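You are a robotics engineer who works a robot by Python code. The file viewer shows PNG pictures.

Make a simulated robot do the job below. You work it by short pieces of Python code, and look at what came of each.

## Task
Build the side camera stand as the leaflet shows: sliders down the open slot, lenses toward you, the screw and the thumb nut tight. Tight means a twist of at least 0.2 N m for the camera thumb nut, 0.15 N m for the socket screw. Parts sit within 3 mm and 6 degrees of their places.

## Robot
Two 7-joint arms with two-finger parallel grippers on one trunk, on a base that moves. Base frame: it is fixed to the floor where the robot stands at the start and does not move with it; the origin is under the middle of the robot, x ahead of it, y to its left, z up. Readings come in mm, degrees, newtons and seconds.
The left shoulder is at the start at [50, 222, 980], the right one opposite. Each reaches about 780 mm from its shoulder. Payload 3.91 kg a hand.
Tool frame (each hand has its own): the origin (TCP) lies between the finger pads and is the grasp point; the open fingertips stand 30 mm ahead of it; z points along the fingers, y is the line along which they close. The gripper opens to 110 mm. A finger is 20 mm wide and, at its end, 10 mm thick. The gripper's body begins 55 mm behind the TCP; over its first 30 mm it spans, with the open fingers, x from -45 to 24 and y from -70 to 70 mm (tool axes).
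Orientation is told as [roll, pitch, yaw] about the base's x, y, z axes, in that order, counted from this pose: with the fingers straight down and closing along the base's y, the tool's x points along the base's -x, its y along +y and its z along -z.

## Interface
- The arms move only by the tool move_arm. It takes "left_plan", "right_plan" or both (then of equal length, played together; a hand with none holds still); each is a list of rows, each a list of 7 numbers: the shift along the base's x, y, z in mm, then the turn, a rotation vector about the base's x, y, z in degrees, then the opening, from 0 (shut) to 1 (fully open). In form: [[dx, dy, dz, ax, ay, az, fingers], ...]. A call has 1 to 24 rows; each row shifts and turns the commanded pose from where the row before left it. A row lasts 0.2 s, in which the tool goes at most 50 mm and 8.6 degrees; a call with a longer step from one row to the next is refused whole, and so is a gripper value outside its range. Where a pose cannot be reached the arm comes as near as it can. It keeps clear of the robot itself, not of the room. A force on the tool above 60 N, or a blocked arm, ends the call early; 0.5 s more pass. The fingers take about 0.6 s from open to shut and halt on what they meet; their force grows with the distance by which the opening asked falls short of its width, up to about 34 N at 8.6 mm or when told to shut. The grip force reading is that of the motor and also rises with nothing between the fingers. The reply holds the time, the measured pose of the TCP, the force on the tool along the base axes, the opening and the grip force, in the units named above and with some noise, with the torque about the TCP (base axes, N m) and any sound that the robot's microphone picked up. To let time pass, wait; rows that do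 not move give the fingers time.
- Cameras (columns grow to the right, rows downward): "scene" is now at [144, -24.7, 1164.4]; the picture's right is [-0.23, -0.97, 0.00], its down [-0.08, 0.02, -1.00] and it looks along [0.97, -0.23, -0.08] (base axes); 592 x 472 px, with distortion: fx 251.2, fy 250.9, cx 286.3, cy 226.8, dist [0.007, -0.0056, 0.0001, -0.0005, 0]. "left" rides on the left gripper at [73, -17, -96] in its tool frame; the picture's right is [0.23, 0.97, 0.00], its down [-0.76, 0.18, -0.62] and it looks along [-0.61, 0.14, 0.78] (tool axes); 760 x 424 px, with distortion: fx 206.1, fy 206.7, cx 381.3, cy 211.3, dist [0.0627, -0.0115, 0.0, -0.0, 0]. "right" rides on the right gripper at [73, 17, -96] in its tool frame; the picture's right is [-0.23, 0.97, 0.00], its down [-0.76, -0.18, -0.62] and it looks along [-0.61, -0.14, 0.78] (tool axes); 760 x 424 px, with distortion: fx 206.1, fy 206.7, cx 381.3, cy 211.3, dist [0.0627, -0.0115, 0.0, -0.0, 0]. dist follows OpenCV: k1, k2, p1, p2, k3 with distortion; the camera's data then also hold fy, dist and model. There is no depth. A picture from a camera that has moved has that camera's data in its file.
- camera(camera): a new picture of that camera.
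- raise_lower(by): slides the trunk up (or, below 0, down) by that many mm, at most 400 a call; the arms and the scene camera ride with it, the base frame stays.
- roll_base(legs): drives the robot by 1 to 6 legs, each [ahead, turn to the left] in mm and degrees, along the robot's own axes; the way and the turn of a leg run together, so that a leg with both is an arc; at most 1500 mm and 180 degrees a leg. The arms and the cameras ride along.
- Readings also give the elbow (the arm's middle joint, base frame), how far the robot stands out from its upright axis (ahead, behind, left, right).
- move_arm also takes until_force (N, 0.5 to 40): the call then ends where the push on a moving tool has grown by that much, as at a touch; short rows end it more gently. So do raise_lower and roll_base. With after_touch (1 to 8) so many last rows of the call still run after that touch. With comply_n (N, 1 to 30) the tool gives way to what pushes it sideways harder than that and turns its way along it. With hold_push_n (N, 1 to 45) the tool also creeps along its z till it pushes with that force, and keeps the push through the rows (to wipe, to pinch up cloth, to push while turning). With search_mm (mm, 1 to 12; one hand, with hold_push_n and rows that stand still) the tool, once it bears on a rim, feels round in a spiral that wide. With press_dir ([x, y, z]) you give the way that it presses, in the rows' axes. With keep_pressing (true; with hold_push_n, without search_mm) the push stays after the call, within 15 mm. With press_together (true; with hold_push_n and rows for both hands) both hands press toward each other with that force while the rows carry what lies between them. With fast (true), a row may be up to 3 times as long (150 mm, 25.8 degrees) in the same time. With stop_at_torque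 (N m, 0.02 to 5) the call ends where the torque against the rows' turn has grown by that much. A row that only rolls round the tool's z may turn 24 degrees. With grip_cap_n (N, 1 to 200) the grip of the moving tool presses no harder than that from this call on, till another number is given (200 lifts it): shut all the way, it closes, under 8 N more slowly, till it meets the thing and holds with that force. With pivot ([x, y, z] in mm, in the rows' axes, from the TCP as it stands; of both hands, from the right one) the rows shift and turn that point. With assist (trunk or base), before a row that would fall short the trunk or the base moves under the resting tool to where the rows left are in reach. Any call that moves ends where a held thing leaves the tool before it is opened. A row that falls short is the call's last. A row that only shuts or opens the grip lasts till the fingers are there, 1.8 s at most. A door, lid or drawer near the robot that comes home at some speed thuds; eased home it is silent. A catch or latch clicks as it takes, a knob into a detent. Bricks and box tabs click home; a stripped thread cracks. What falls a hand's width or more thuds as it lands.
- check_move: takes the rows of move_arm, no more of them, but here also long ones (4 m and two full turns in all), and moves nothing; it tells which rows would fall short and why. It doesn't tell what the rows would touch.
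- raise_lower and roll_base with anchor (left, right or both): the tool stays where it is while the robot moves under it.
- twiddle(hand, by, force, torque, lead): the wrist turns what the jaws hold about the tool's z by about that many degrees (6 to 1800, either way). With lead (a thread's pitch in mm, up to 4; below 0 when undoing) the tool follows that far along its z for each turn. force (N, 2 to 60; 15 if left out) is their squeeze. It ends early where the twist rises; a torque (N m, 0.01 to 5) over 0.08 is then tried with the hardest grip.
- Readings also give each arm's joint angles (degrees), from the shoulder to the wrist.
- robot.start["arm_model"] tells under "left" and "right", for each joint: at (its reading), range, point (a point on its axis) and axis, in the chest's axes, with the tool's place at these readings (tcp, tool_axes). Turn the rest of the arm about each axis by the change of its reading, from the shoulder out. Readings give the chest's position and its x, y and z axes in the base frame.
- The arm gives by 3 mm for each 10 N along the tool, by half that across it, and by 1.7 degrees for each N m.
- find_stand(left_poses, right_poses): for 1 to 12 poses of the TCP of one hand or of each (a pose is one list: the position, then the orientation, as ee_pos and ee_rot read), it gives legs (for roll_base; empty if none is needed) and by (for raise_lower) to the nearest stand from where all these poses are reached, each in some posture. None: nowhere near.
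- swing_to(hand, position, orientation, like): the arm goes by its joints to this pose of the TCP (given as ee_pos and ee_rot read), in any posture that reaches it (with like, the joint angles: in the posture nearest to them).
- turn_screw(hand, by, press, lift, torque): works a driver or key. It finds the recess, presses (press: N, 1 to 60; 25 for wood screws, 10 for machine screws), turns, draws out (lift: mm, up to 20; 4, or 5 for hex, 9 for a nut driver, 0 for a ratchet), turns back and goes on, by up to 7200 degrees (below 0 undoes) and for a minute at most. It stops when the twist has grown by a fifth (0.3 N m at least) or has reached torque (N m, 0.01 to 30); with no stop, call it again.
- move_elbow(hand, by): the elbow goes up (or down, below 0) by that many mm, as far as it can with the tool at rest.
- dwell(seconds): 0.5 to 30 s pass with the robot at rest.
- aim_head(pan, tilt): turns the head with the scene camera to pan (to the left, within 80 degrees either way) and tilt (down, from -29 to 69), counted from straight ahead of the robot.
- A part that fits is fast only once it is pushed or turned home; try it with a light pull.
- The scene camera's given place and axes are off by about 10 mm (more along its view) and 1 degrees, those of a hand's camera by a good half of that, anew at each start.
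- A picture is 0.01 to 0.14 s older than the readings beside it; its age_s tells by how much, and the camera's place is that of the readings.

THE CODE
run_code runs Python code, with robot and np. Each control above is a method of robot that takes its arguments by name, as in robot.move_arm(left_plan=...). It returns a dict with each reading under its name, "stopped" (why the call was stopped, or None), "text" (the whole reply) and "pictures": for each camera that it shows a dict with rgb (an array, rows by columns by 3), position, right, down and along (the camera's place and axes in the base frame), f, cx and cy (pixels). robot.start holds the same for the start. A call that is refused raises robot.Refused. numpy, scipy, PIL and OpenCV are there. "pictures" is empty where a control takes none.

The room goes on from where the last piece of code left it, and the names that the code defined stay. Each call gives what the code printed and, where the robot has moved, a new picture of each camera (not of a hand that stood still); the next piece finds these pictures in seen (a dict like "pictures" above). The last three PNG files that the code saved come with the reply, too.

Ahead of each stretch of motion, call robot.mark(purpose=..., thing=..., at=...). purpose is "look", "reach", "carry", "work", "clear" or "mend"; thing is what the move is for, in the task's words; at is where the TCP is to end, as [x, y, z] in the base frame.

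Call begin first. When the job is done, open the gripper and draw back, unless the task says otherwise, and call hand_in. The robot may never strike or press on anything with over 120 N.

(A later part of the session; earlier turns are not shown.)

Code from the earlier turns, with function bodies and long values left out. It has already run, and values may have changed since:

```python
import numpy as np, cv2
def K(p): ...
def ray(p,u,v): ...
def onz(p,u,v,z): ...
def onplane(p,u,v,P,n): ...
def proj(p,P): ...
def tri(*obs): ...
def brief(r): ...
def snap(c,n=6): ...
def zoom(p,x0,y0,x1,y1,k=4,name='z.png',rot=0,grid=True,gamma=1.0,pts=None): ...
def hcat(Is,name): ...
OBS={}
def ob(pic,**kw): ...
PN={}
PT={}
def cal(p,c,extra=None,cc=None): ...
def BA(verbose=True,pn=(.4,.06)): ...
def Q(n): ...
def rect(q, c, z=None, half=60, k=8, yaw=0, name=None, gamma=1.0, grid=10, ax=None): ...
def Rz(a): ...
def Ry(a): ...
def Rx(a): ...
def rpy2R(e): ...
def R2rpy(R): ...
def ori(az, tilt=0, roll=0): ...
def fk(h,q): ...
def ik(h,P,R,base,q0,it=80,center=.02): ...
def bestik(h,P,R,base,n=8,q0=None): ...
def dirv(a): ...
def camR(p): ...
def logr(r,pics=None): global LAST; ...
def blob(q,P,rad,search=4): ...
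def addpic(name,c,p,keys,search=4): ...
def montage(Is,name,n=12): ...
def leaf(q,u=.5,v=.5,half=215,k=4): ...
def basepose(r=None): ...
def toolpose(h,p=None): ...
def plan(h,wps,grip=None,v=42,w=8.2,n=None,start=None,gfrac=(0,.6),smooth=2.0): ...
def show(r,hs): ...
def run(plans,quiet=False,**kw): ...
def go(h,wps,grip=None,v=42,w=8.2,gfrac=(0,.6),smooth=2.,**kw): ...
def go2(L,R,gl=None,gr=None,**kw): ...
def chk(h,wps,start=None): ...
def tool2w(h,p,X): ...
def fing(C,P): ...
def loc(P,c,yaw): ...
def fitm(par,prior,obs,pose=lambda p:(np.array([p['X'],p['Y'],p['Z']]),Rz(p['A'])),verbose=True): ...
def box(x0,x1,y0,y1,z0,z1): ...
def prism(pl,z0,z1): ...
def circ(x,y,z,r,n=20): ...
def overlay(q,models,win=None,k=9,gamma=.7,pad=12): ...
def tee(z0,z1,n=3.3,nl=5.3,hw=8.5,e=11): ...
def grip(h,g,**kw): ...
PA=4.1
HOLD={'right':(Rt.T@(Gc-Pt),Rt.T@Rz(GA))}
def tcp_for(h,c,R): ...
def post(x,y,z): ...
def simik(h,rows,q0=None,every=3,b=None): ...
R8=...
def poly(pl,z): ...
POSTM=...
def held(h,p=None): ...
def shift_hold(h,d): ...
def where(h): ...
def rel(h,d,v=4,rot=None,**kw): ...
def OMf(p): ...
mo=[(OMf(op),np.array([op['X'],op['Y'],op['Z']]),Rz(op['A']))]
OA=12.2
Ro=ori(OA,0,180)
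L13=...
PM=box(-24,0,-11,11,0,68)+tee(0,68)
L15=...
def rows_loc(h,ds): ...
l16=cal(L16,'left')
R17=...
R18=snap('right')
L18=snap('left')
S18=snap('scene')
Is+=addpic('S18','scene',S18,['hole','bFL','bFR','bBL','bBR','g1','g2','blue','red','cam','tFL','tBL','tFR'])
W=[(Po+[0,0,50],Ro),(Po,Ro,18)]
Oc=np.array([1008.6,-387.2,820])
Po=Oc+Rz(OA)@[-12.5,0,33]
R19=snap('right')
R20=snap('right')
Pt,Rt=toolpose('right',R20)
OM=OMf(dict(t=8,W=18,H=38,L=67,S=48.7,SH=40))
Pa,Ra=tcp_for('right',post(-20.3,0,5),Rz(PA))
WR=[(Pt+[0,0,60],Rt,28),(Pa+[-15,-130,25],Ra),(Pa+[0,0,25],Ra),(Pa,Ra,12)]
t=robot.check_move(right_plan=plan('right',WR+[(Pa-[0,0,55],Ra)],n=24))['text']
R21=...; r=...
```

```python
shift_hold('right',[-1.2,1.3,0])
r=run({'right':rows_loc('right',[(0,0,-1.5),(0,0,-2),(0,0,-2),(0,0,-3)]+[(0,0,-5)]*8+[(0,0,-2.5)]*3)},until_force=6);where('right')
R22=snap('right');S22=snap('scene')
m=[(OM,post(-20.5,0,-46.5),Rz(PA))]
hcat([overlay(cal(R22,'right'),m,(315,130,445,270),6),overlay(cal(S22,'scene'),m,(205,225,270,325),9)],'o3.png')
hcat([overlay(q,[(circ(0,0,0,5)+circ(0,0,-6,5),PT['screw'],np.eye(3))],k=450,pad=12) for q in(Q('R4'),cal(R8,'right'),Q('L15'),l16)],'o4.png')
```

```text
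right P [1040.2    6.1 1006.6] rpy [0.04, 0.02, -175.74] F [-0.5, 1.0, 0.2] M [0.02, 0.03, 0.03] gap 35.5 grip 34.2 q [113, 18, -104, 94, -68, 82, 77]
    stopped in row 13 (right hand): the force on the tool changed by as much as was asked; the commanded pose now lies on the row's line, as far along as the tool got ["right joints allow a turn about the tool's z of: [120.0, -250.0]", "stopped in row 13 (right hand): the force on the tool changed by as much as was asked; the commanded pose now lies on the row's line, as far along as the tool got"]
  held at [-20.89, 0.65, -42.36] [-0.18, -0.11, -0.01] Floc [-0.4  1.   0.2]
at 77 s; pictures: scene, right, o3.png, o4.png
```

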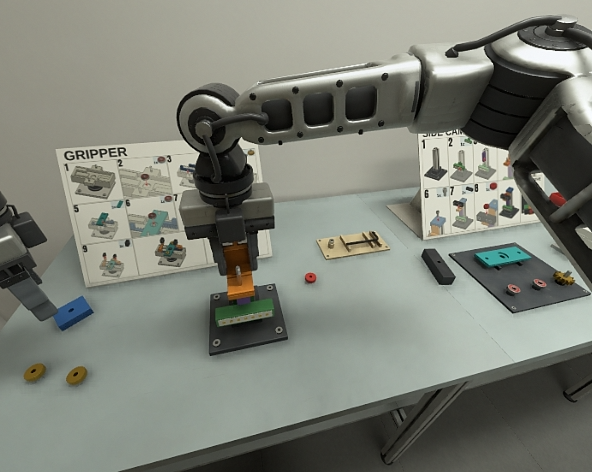

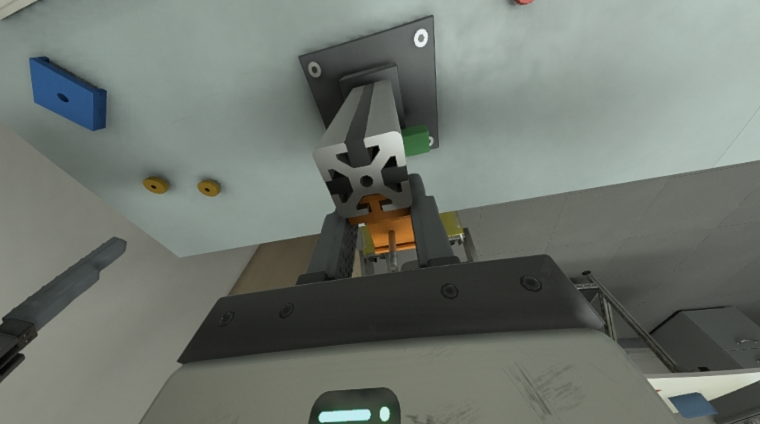

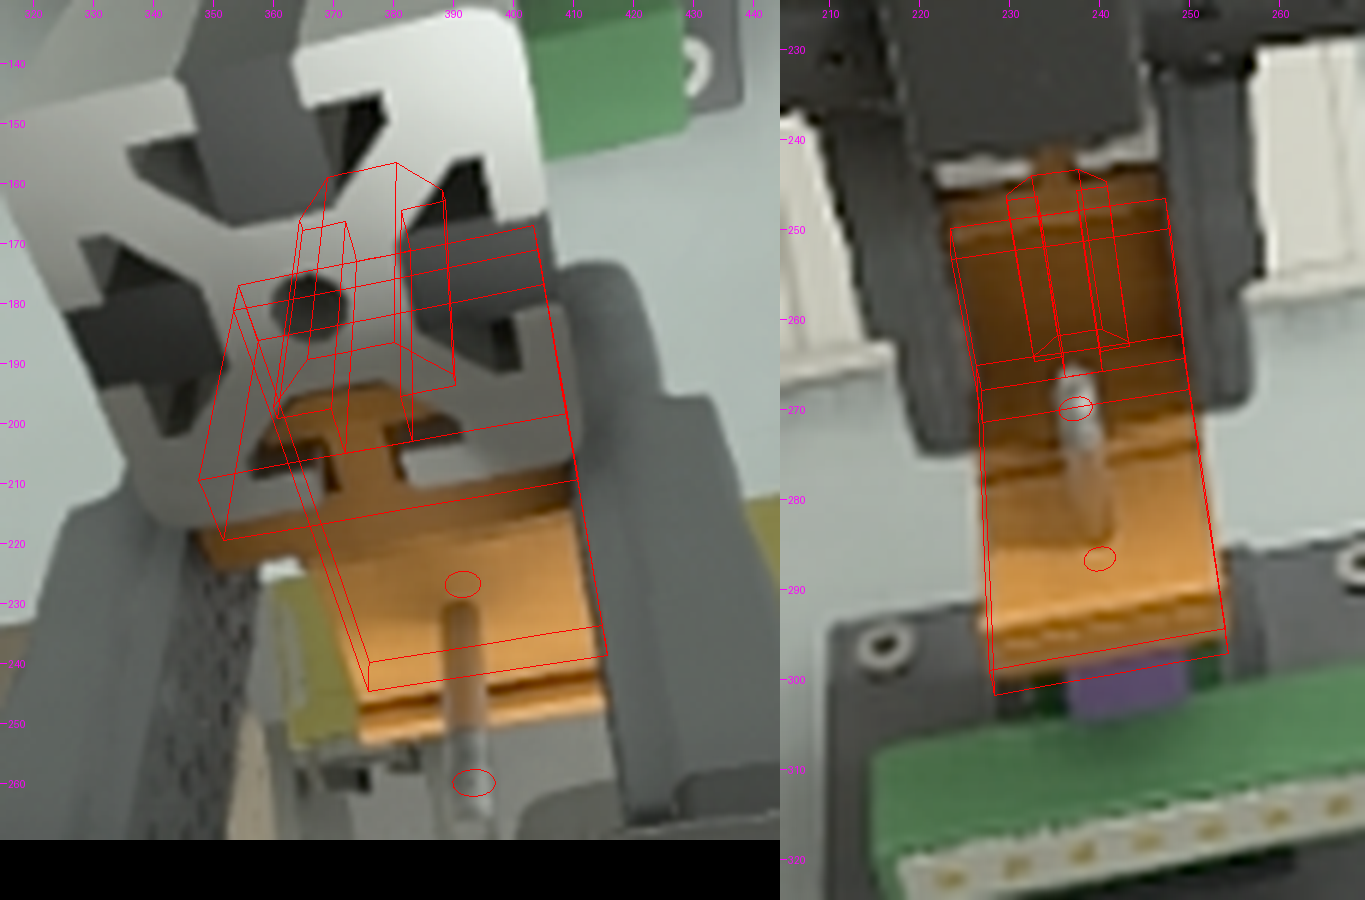

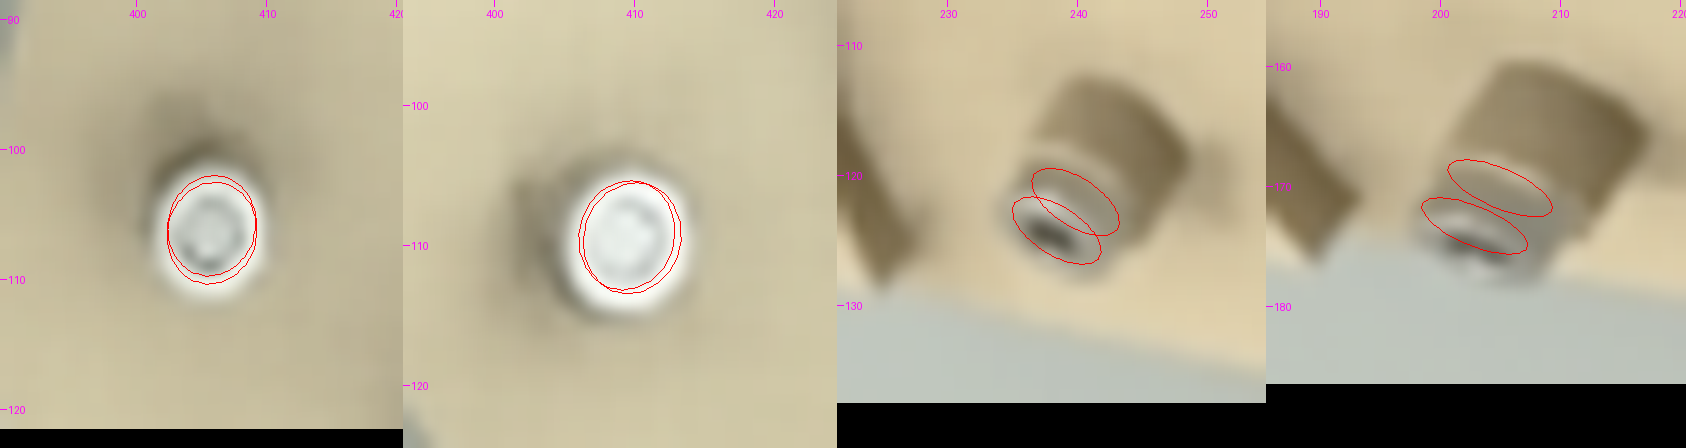

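```python
P,R=toolpose('right');Rs=ori(20,0,180)
Bc=np.r_[PT['blue'][:2]+[.2,.6],820];BAng=-48.5;Rb=ori(BAng,0);Pb=Bc+[0,0,32.5]
WR=[(P+[0,0,68],R,28),([1150,-190,1060],Rs)];WL=[(Pb+[0,0,55],Rb),(Pb,Rb,15)]
t=robot.check_move(right_plan=plan('right',WR,n=24),left_plan=plan('left',WL,n=24))['text'];print(t)
if t.startswith('every'):
    robot.mark(purpose="clear",thing="orange bracket slider",at=[1150,-190,1060])
    r=grip('right',.46,quiet=True)
    robot.mark(purpose="reach",thing="blue cap",at=Pb.tolist())
    n=max(len(plan('left',WL)),len(plan('right',WR)))
    r=run({'left':plan('left',WL,n=n),'right':plan('right',WR,.27,n=n,gfrac=(.5,1))});print(Pb)
    L23=snap('left');R23=snap('right');S23=snap('scene')
    BM=box(-27,27,-24.5,24.5,0,14)+circ(0,0,14,4.5)
    m=[(OM,post(-20.5,0,-45),Rz(PA)),(PM,post(-20.5,0,-113),Rz(PA)),(POSTM,PT['hole'],Rz(PA))]
    hcat([overlay(cal(L23,'left'),[(BM,Bc,Rz(BAng))],k=7,pad=22),overlay(cal(R23,'right'),m,k=1000)],'b1.png')
```

```text
every row is in reach
left P [1120.6  348.1  852.4] rpy [-0.16, 0.26, -48.71] F [0.0, -0.2, -0.2] M [0.0, -0.02, -0.01] gap 72.6 grip 0.0 q [92, 37, -110, 63, 100, -74, -34]
right P [1149.9 -189.9 1058.7] rpy [-0.24, 0.35, -160.05] F [0.0, 0.3, -0.7] M [-0.01, -0.03, 0.01] gap 28.9 grip 0.1 q [115, 42, -104, 82, -72, 95, 28]
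    None ["left joints allow a turn about the tool's z of: [130.0, -210.0]", "right joints allow a turn about the tool's z of: [150.0, -200.0]"]
[1119.6  348.8  852.5]
at 80 s; pictures: scene, right, left, b1.png
```

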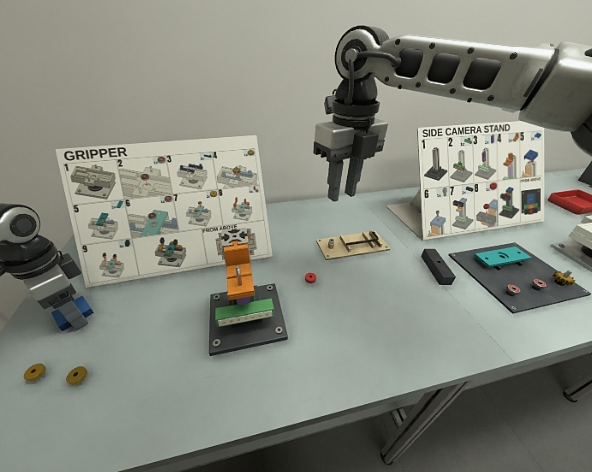

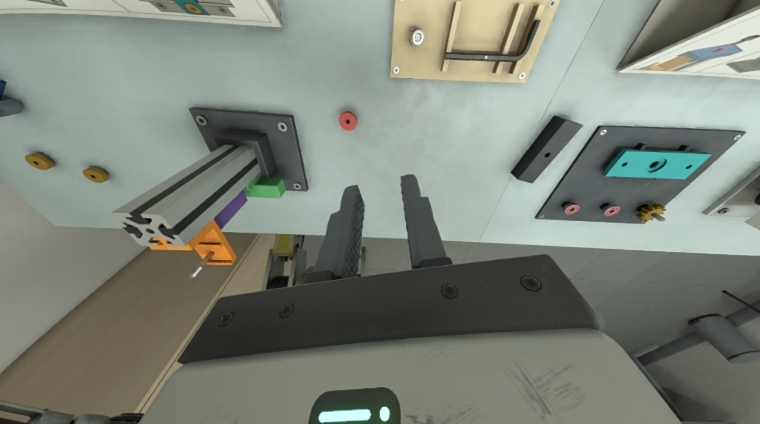

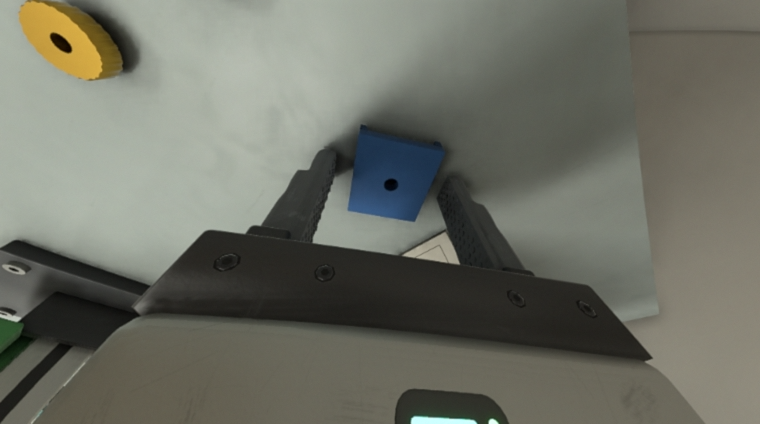

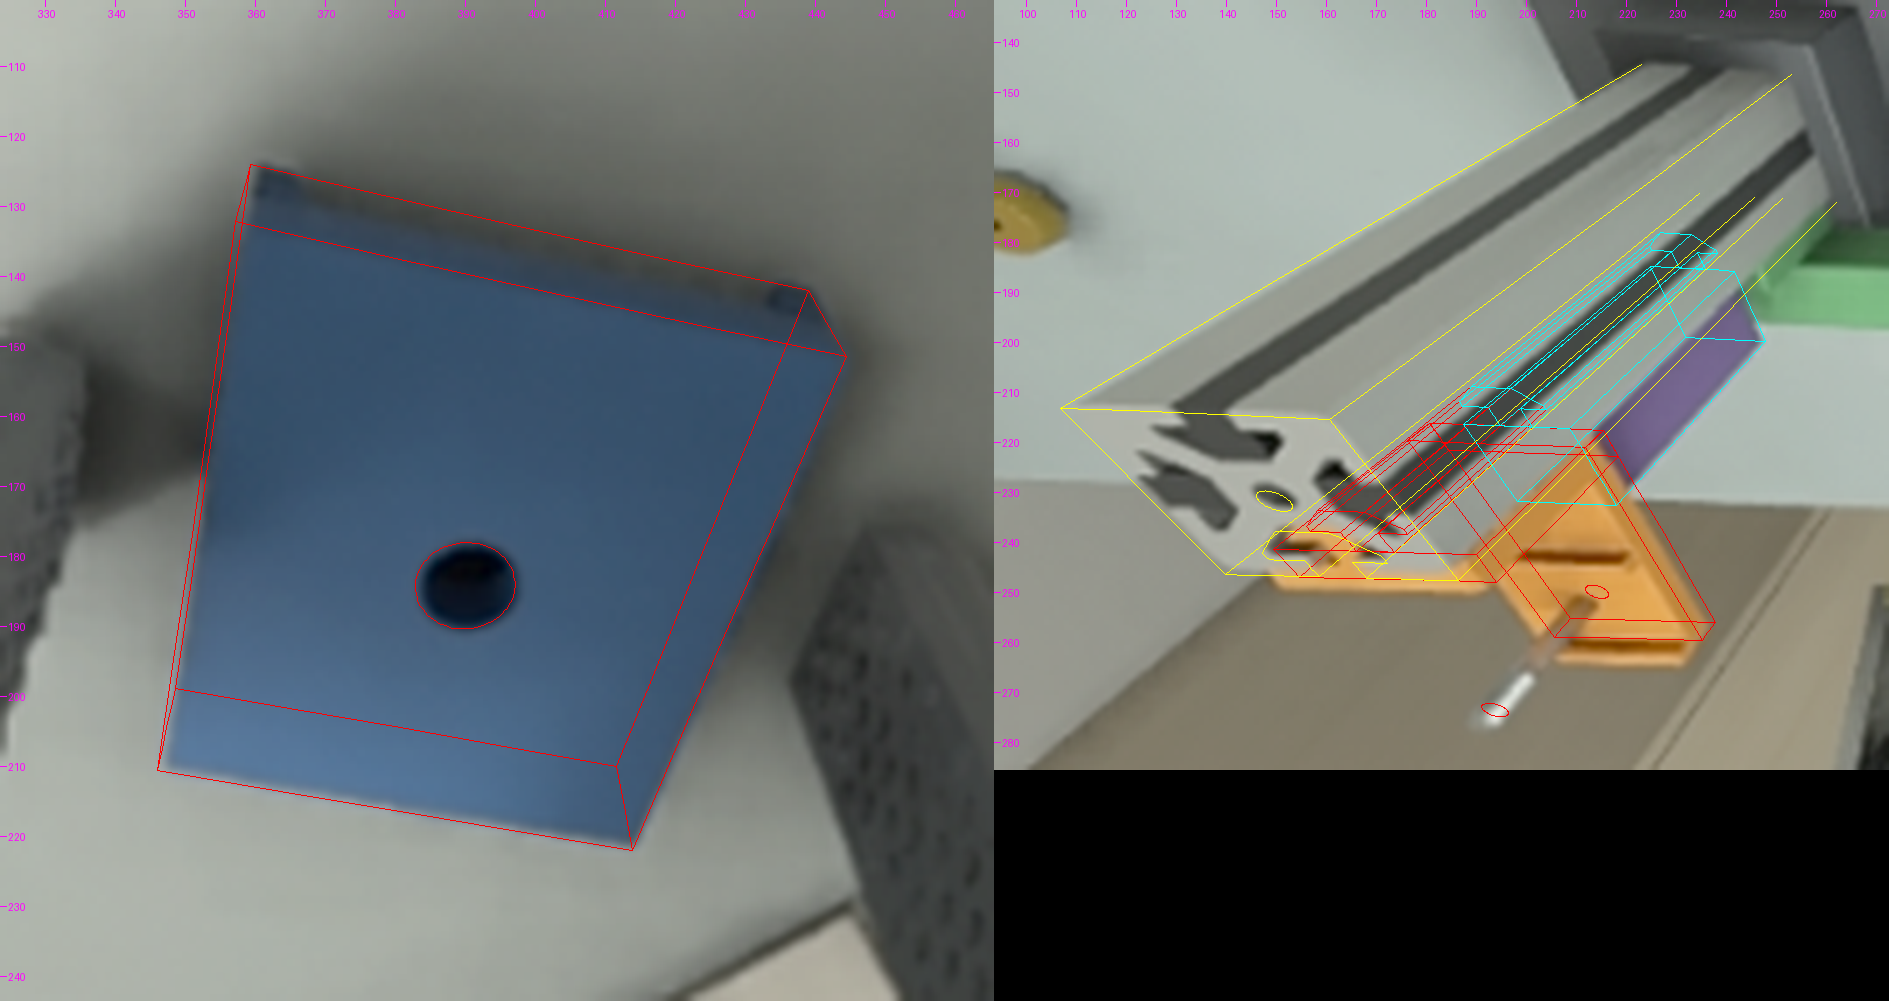

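```python
Is=addpic('R23','right',R23,['hole','bFR','bBR','bBL','red','cam','tFL','g1','g2'],3)
Is+=addpic('R21','right',R21,['hole','bBR','bBL','g1','g2','blue'],3)
ob('R21',hole=(369.9,145));BA(False,pn=(.5,.1));print(PT['hole'])
hcat([overlay(Q('R23'),[],(140,170,290,290),8),overlay(cal(S23,'scene',PN['S18']),[],(205,222,280,332),9)],'b2.png')
hcat([overlay(Q('R18'),[],(50,165,200,260),10)],'b3.png')
q17,q23,q18=Q('R17'),Q('R23'),Q('R18')
def onloc(q,uv,ax,val):
    n=Rz(PA)[:,ax];return loc(onplane(q,*uv,PT['hole']+n*val,n),PT['hole'],PA)
print(onloc(q17,(184,224.6),1,11),onloc(q17,(204.7,223.2),1,-11),onloc(q17,(238.3,189.3),1,-11))
fitm(dict(X=1008.6,Y=-387.2,Z=820,A=12.2,H=38,W=18,t=8),dict(Z=.5,W=.2),[(cal(R19,'right'),e,uv) for e,uv in[('0,W,0',(352.8,180.3)),('0,-W,0',(403,169.8)),('0,W,H',(345.6,215)),('0,-W,H',(408.6,204.2)),('-t,W,H',(350.6,224.3)),('-t,-W,H',(411,213.6))]])
fitm(dict(X=948,Y=350,Z=820,A=-29,H=68,W=11,t=24),dict(Z=.5,W=.2),[(cal(L13,'left'),e,uv) for e,uv in[('-t,-W,0',(381.3,125.7)),('-t,W,0',(411,132.3)),('-t,-W,H',(372.7,208.3)),('-t,W,H',(409.9,214.6)),('0,W,H',(398,231)),('0,-W,H',(366.3,225.7))]])
```

```text
[1072.7    7.9 1015.8]
[-44.2  11.  -43.1] [-44.6 -11.  -44. ] [ -43.2  -11.  -112.5]
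X 1008.87(0.37), Y -387.69(0.14), Z 819.96(0.48), A 12.27(0.49), H 38.48(0.49), W 17.96(0.13), t 7.28(0.39)
res [[0.9, 0.0], [0.5, 0.2], [0.4, 0.3], [0.3, -1.1], [-1.4, 0.2], [-0.7, 0.4]]
X 946.51(0.84), Y 349.99(0.38), Z 819.89(0.50), A -30.06(0.66), H 68.77(0.40), W 10.77(0.13), t 22.51(0.69)
res [[0.3, -0.3], [-1.3, 0.6], [-0.3, -0.7], [0.6, 0.2], [1.1, 0.3], [-0.5, 0.2]]
at 80 s; pictures: b2.png, b3.png
```

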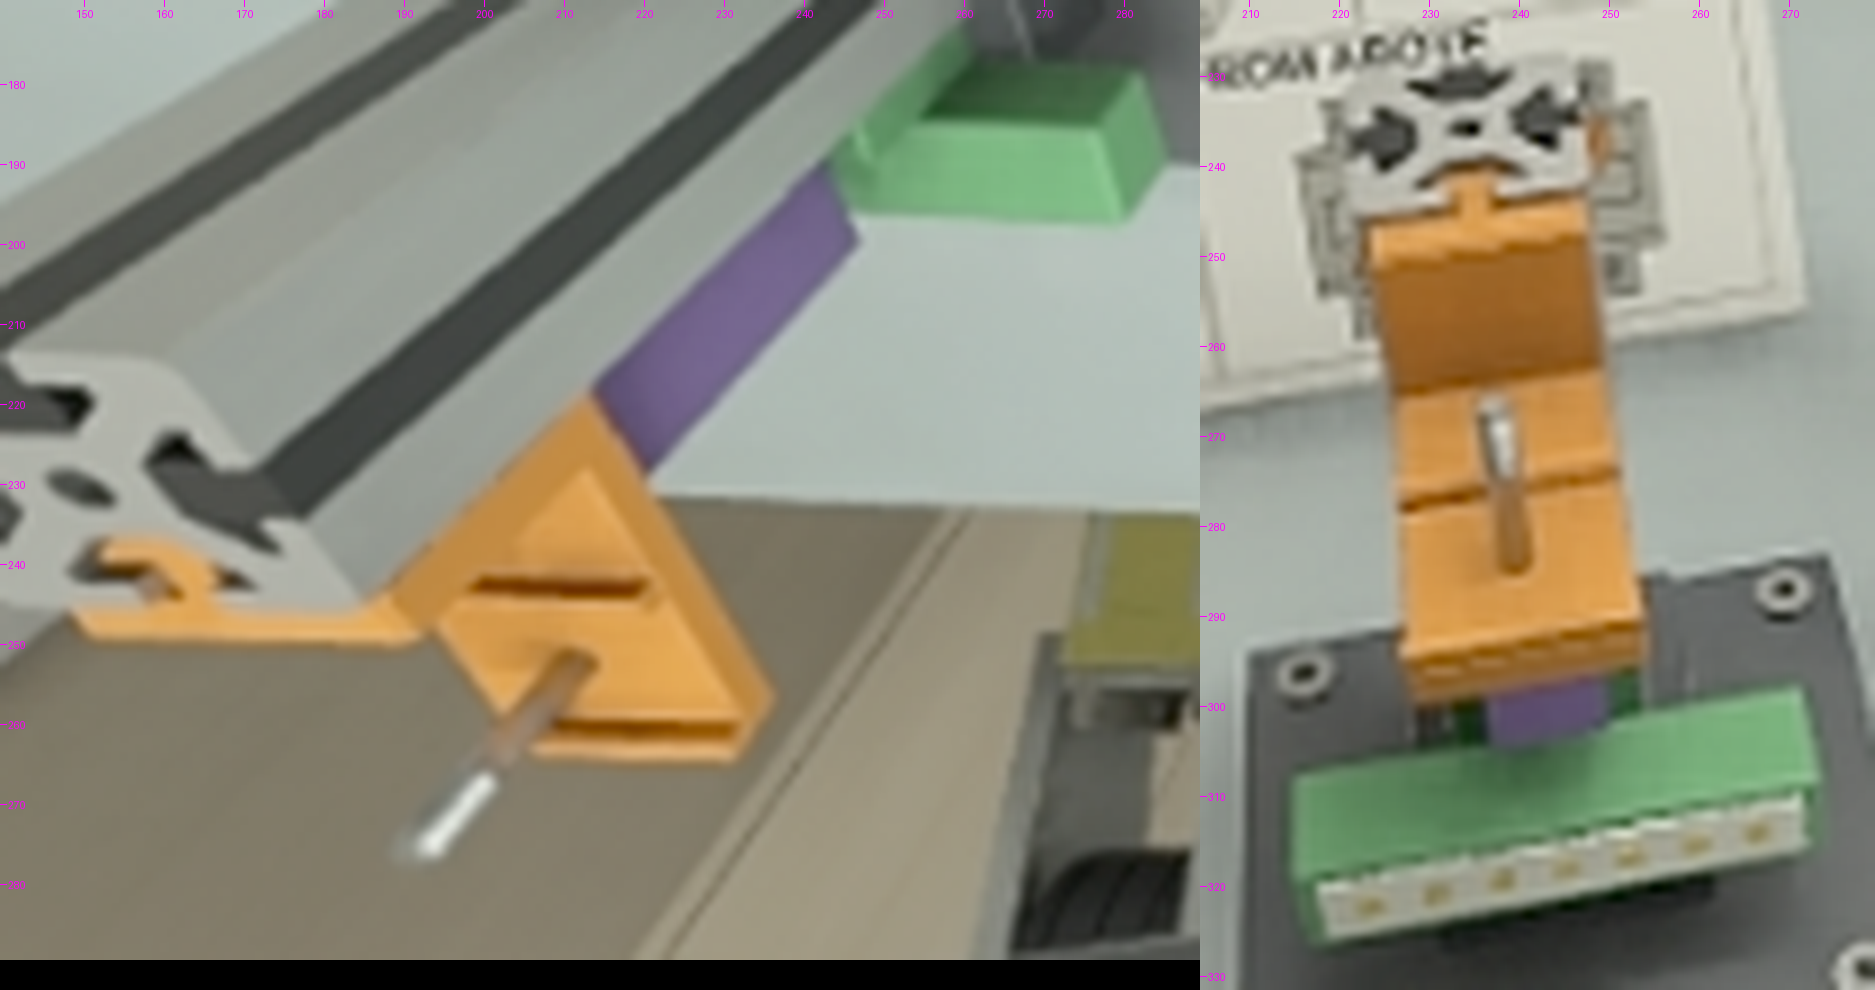

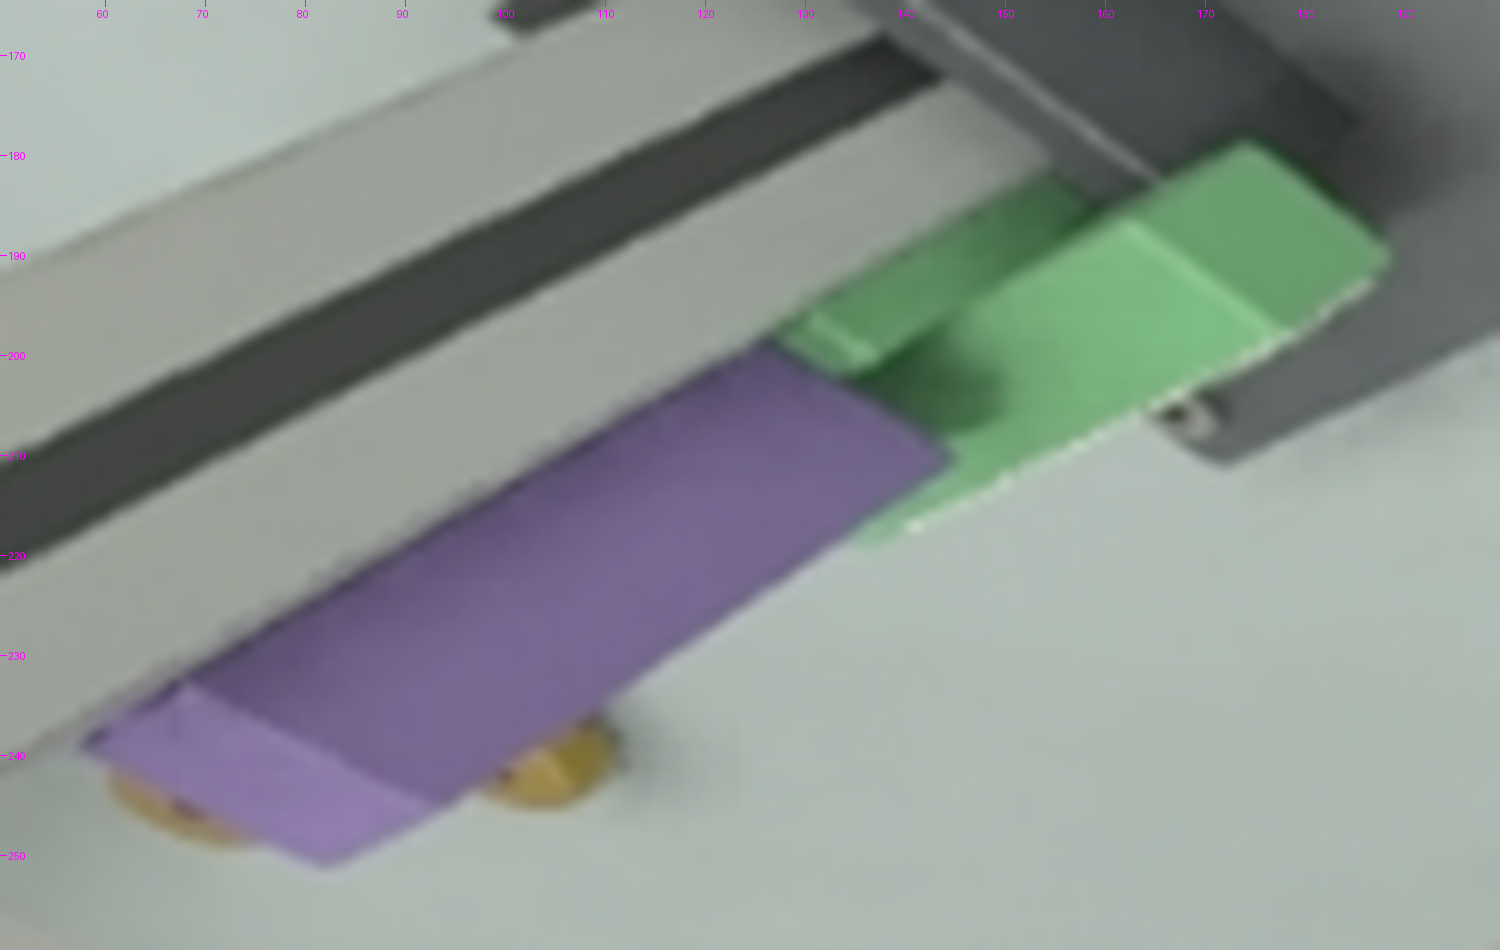

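```python
print('collar top',onloc(q18,(143.8,172.2),1,-20),onloc(q18,(137.8,167.8),1,-20))
print('green bottom',onloc(q18,(158.8,185.3),1,-18),onloc(q18,(174.5,178.3),1,-50),onloc(q18,(189,189.8),1,-50))
print('green top',onloc(q18,(137,200.2),1,-18),onloc(q18,(131,196),1,-18))
print('purple bottom',onloc(q18,(145.2,210.5),1,-11),onloc(q18,(126.5,198.3),1,-11))
print('purple top',onloc(q18,(93.2,245.3),1,-11),onloc(q18,(68.5,232.7),1,-11))
print('orange bottom',onloc(q23,(213.2,218.3),1,-18),onloc(q23,(236.6,256.3),1,-18))
print('orange top',onloc(q23,(191.3,250.2),1,-18),onloc(q23,(151.3,249.2),1,18))
s23=cal(S23,'scene',PN['S18'])
for n,a,b in[('stud top',(191,275.8),(236.8,266.5)),('o front bottom',(236.6,256.3),(254,295.6)),('o top',(191.3,250.2),(247.8,247.6))]:
    X,e=tri((q23,*a),(s23,*b));print(n,loc(X,PT['hole'],PA),e)
```

```text
collar top [  -3.6  -20.  -151.5] [   4.1  -20.  -151.5]
green bottom [ -26.5  -18.  -150.1] [ -28.2  -50.  -151. ] [ -50.6  -50.  -150.6]
green top [ -28.2  -18.  -112.6] [ -20.6  -18.  -112.9]
purple bottom [ -43.9  -11.  -111. ] [ -20.4  -11.  -111.3]
purple top [-43.7 -11.  -43.7] [-20.7 -11.  -43.9]
orange bottom [-19.5 -18.  -41.4] [-86.3 -18.  -42.3]
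orange top [-28.1 -18.   -2.8] [-28.2  18.   -2.8]
stud top [-68.5   0.3  -0.5] [0.2, 0.2]
o front bottom [-87.2 -17.4 -43. ] [0.1, 0.1]
o top [-28.7 -17.7  -3.3] [0.3, 0.3]
at 80 s; pictures: none, as the robot has not moved
```

```python
r=grip('left',0)
L24=snap('left');Pt,Rt=toolpose('left',L24)
q=cal(L24,'left');overlay(q,[],(340,110,460,235),7).save('c1.png')
uv,I,d=blob(q,Bc+[0,0,14],7);h=onz(q,*uv,834);print(uv,h)
HOLD['left']=(Rt.T@(h-[0,0,14]-Pt),Rt.T@Rz(R2rpy(Rt)[2]));print(HOLD['left'][0])
Pa,Ra=tcp_for('left',post(0,0,4),Rz(PA))
WL=[(Pt+[-3,0,60],Rt,28),(Pa+[0,110,25],ori(-3,0)),(Pa+[0,0,22],Ra),(Pa,Ra,12)]
t=robot.check_move(left_plan=plan('left',WL,n=24))['text'];print(t)
if t.startswith('every') and 45<r['left_finger_gap']<51:
    robot.mark(purpose="carry",thing="blue cap",at=(Pa-[0,0,12]).tolist())
    r=go('left',WL);where('left')
    L25=snap('left');R25=snap('right');S25=snap('scene');c,Rh=held('left')
    m=[(BM,c,Rh),(POSTM,PT['hole'],Rz(PA))]
    hcat([overlay(cal(L25,'left'),m,(335,95,460,235),7),overlay(cal(L25,'left'),[],(335,95,460,235),7)],'c2.png')
    hcat([overlay(cal(R25,'right',PN['R23']),m,(60,190,210,280),7),overlay(cal(S25,'scene',PN['S18']),m,(200,205,265,270),10)],'c3.png')
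```

```text
left P [1120.8  348.   852.5] rpy [-0.15, 0.25, -48.72] F [-0.5, -0.2, -0.4] M [-0.01, 0.01, 0.0] gap 48.0 grip 33.7 q [92, 37, -110, 63, 100, -74, -34]
    None ['left_mean force: [-0.17, 0.21, 0.09]', 'right_mean force: [0.25, 0.12, -0.03]', "left joints allow a turn about the tool's z of: [130.0, -210.0]"]
[390.9 184.2] [1120.1  349.1  834. ]
[ 1.2  0.4 32.5]
every row is in reach
left P [1074.5    8.1 1050.5] rpy [-0.2, 0.34, 3.95] F [0.1, 0.0, 0.3] M [0.01, 0.0, -0.01] gap 48.0 grip 34.1 q [115, 3, -103, 72, 118, -88, 60]
    None ["left joints allow a turn about the tool's z of: [230.0, -130.0]"]
  held at [0.37, 0.4, 2.19] [-0.05, 0.09, -0.15] Floc [ 0.1 -0.   0.3]
at 84 s; pictures: scene, left, c1.png, c2.png, c3.png
```

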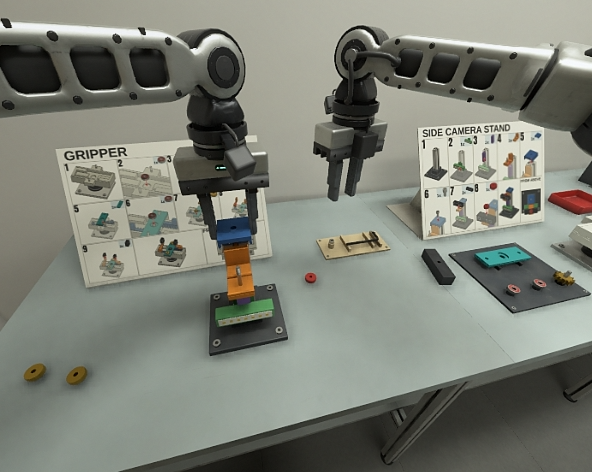

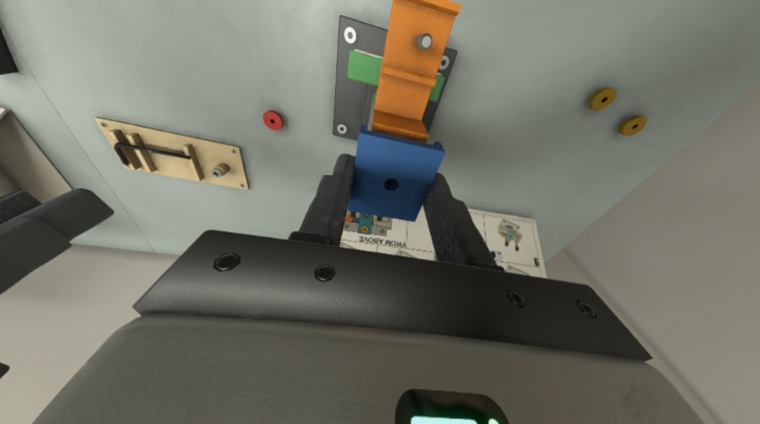

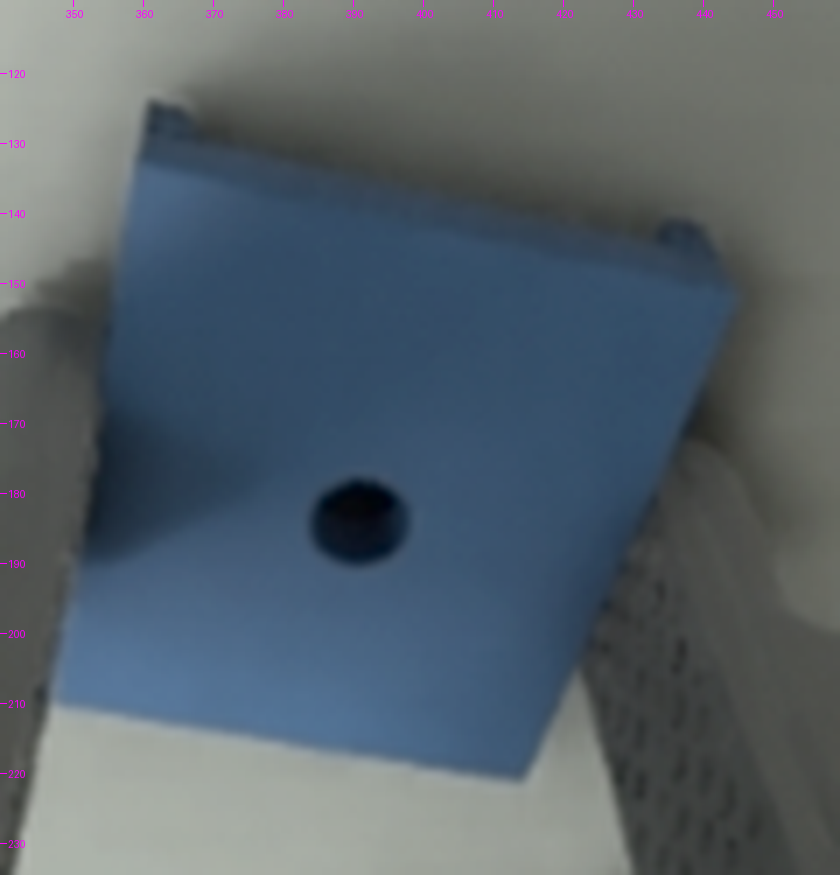

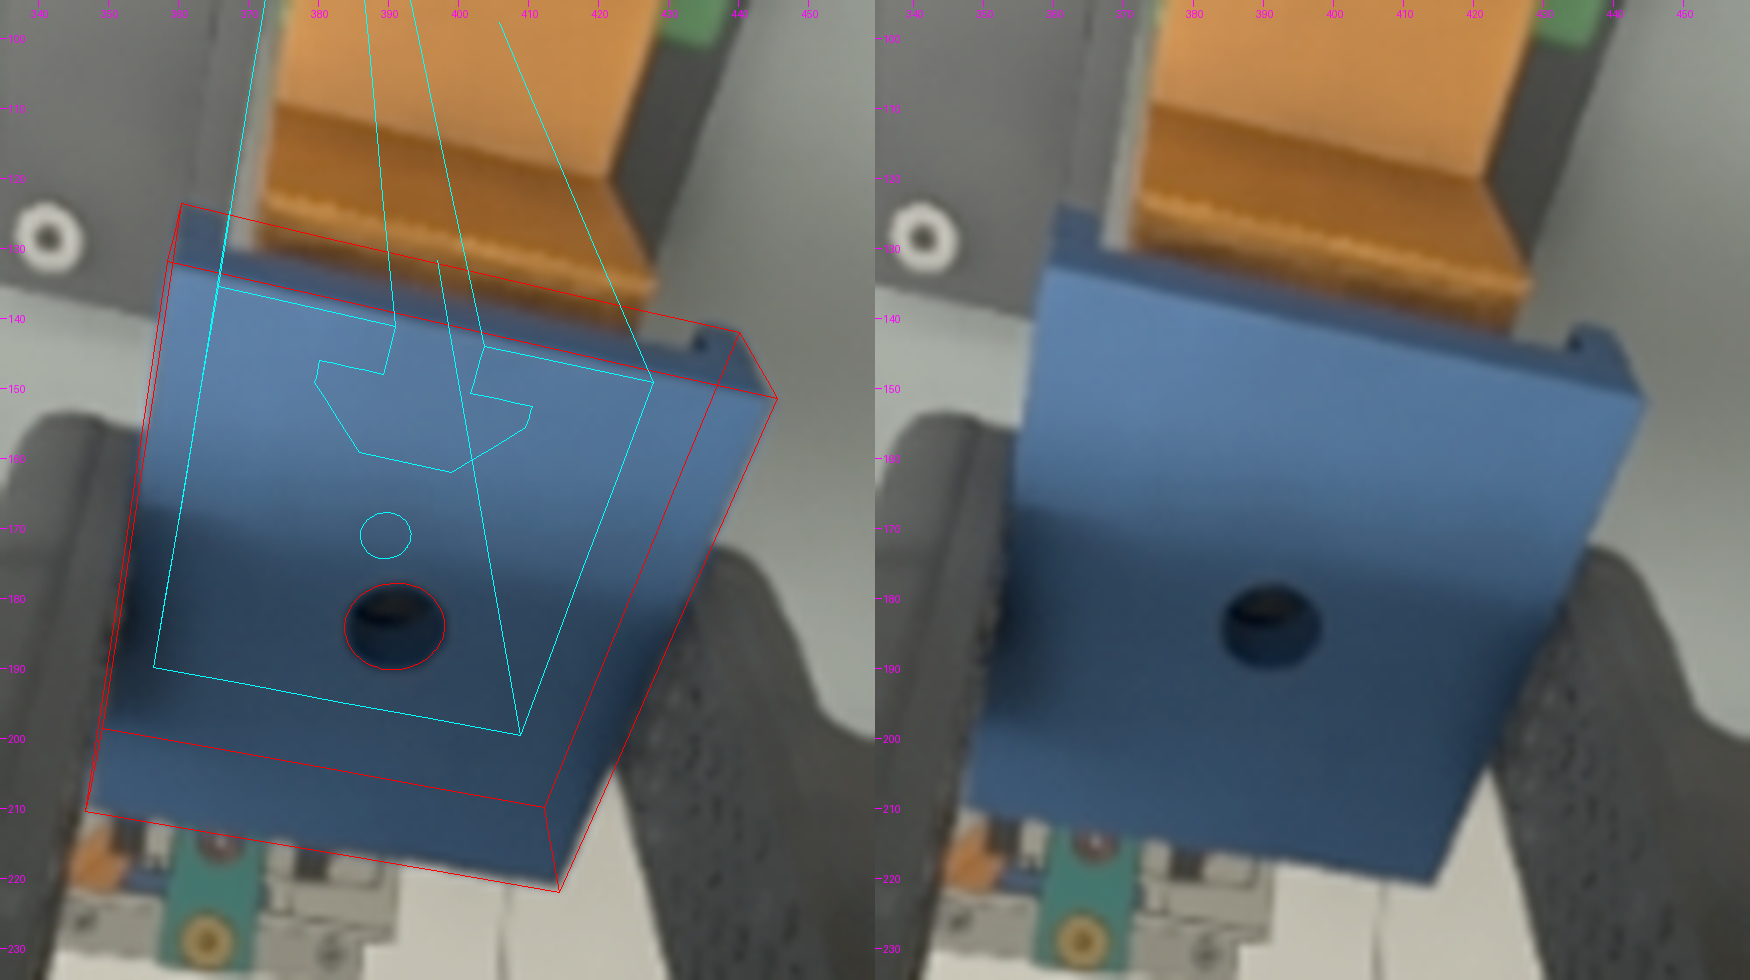

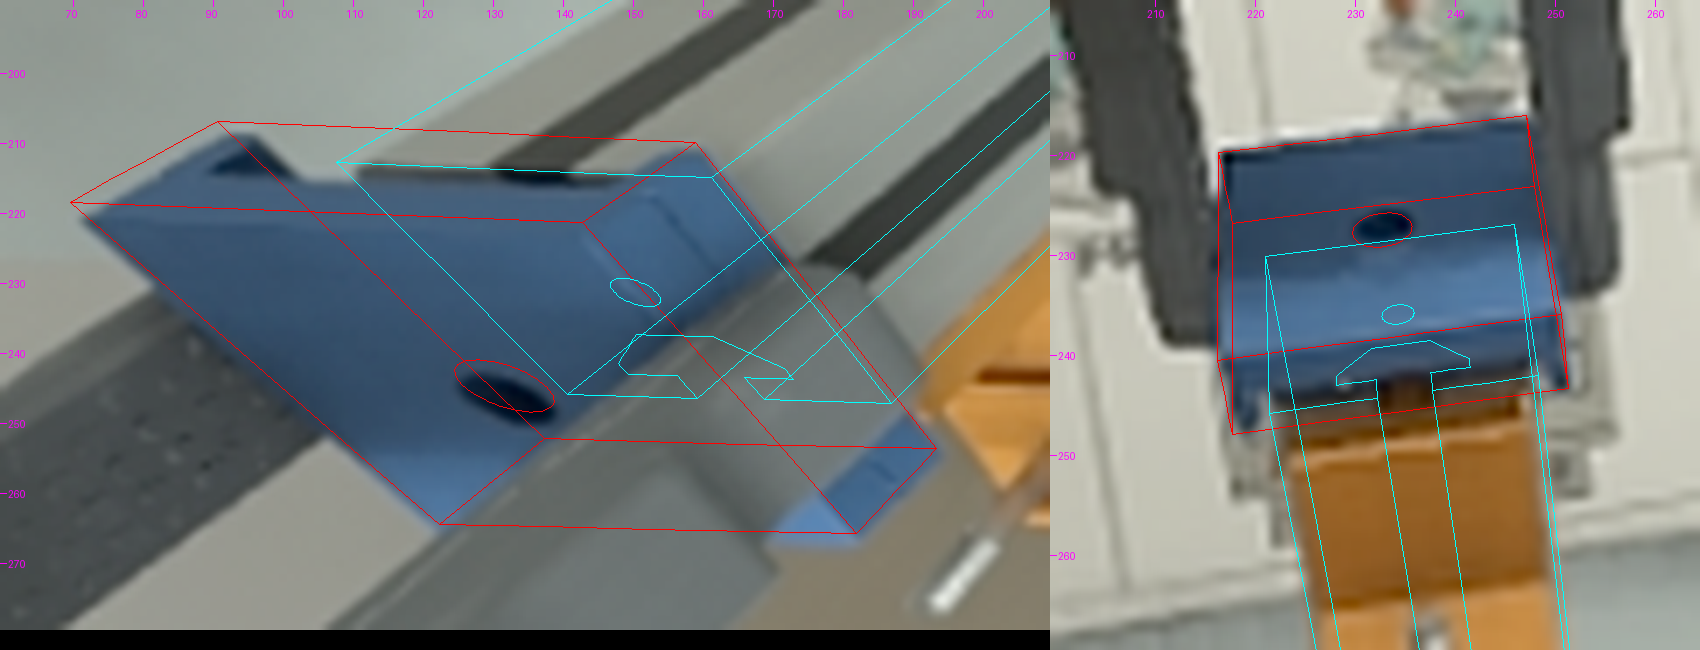

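```python
def imshift(a,b,win):
    x0,y0,x1,y1=win;A=a['rgb'][y0:y1,x0:x1].mean(2).astype(np.float32);B=b['rgb'][y0:y1,x0:x1].mean(2).astype(np.float32)
    _,Wm=cv2.findTransformECC(A,B,np.eye(2,3,dtype=np.float32),cv2.MOTION_TRANSLATION);return Wm[:,2]
def darkc(p,uv,rad=9):
    x0,y0=int(uv[0]-rad),int(uv[1]-rad);g=p['rgb'][y0:y0+2*rad+1,x0:x0+2*rad+1].astype(np.float32).mean(2)
    g=cv2.resize(g,None,fx=8,fy=8,interpolation=cv2.INTER_CUBIC);n=g.shape[0]
    th=(np.percentile(g,2)+np.median(g))/2;k,lab=cv2.connectedComponents((g<th).astype(np.uint8));l=lab[int((uv[1]-y0+.5)*8),int((uv[0]-x0+.5)*8)]
    ys,xs=np.nonzero(lab==l);return np.array([x0+(xs.mean()+.5)/8-.5,y0+(ys.mean()+.5)/8-.5])
dR=imshift(R23,R25,(180,100,320,200));dS=imshift(S18,S25,(200,300,300,360));print(np.round(dR,2).tolist(),np.round(dS,2).tolist())
a=darkc(R25,(132.5,246.6),10)-dR;b=np.array([232.7,227.3])-dS;print(a,b)
X,e=tri((q23,*a),(Q('S18'),*b));X0,e0=tri((q23,*OBS[('R23','hole')]),(Q('S18'),*OBS[('S18','hole')]))
print(loc(X,X0,PA),e,loc(X0,PT['hole'],PA),e0)
```

```text
[-0.019999999552965164, 0.4300000071525574] [-0.25999999046325684, 0.10000000149011612]
[132.2 246.2] [233.  227.2]
[-0.8  0.2 17.1] [0.0, 0.0] [ 0.1 -0.3  0. ] [0.0, 0.0]
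at 84 s; pictures: none, as the robot has not moved
```

```python
r=run({'left':rows_loc('left',[(.7,-.1,-1),(0,0,-1.5),(0,0,-2),(0,0,-2),(0,0,-2),(0,0,-1.5)]+[(0,0,-.8)]*6)},until_force=4);where('left')
def capmeas():
    R=snap('right');S=snap('scene')
    dR=imshift(R23,R,(180,100,320,200));dS=imshift(S18,S,(200,300,300,360))
    a=darkc(R,proj(q23,post(0,0,7))[0]+dR,9)-dR;b=darkc(S,proj(Q('S18'),post(0,0,7))[0]+dS,4)-dS
    X,e=tri((q23,*a),(Q('S18'),*b));print(a,b,np.round(loc(X,X0,PA),2).tolist(),e)
    hcat([zoom(R,70,190,220,280,7,None,gamma=.7,pts=[a+dR]),zoom(S,200,205,265,270,10,None,gamma=.7,pts=[b+dS])],'c4.png')
capmeas()
```

```text
left P [1074.4    7.4 1041.5] rpy [-0.23, 0.26, 4.03] F [-0.1, 0.2, 1.4] M [0.03, -0.01, 0.0] gap 48.0 grip 34.3 q [114, 3, -103, 72, 117, -87, 60]
    stopped in row 9 (left hand): the force on the tool changed by as much as was asked; the commanded pose now lies on the row's line, as far along as the tool got ["left joints allow a turn about the tool's z of: [230.0, -130.0]", "stopped in row 9 (left hand): the force on the tool changed by as much as was asked; the commanded pose now lies on the row's line, as far along as the tool got"]
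  held at [0.36, -0.33, -6.79] [-0.07, 0.01, -0.07] Floc [-0.1  0.2  1.4]
[142.5 237.1] [234.2 231.7] [0.32, -0.47, 7.75] [0.2, 0.2]
at 87 s; pictures: scene, left, c4.png
```

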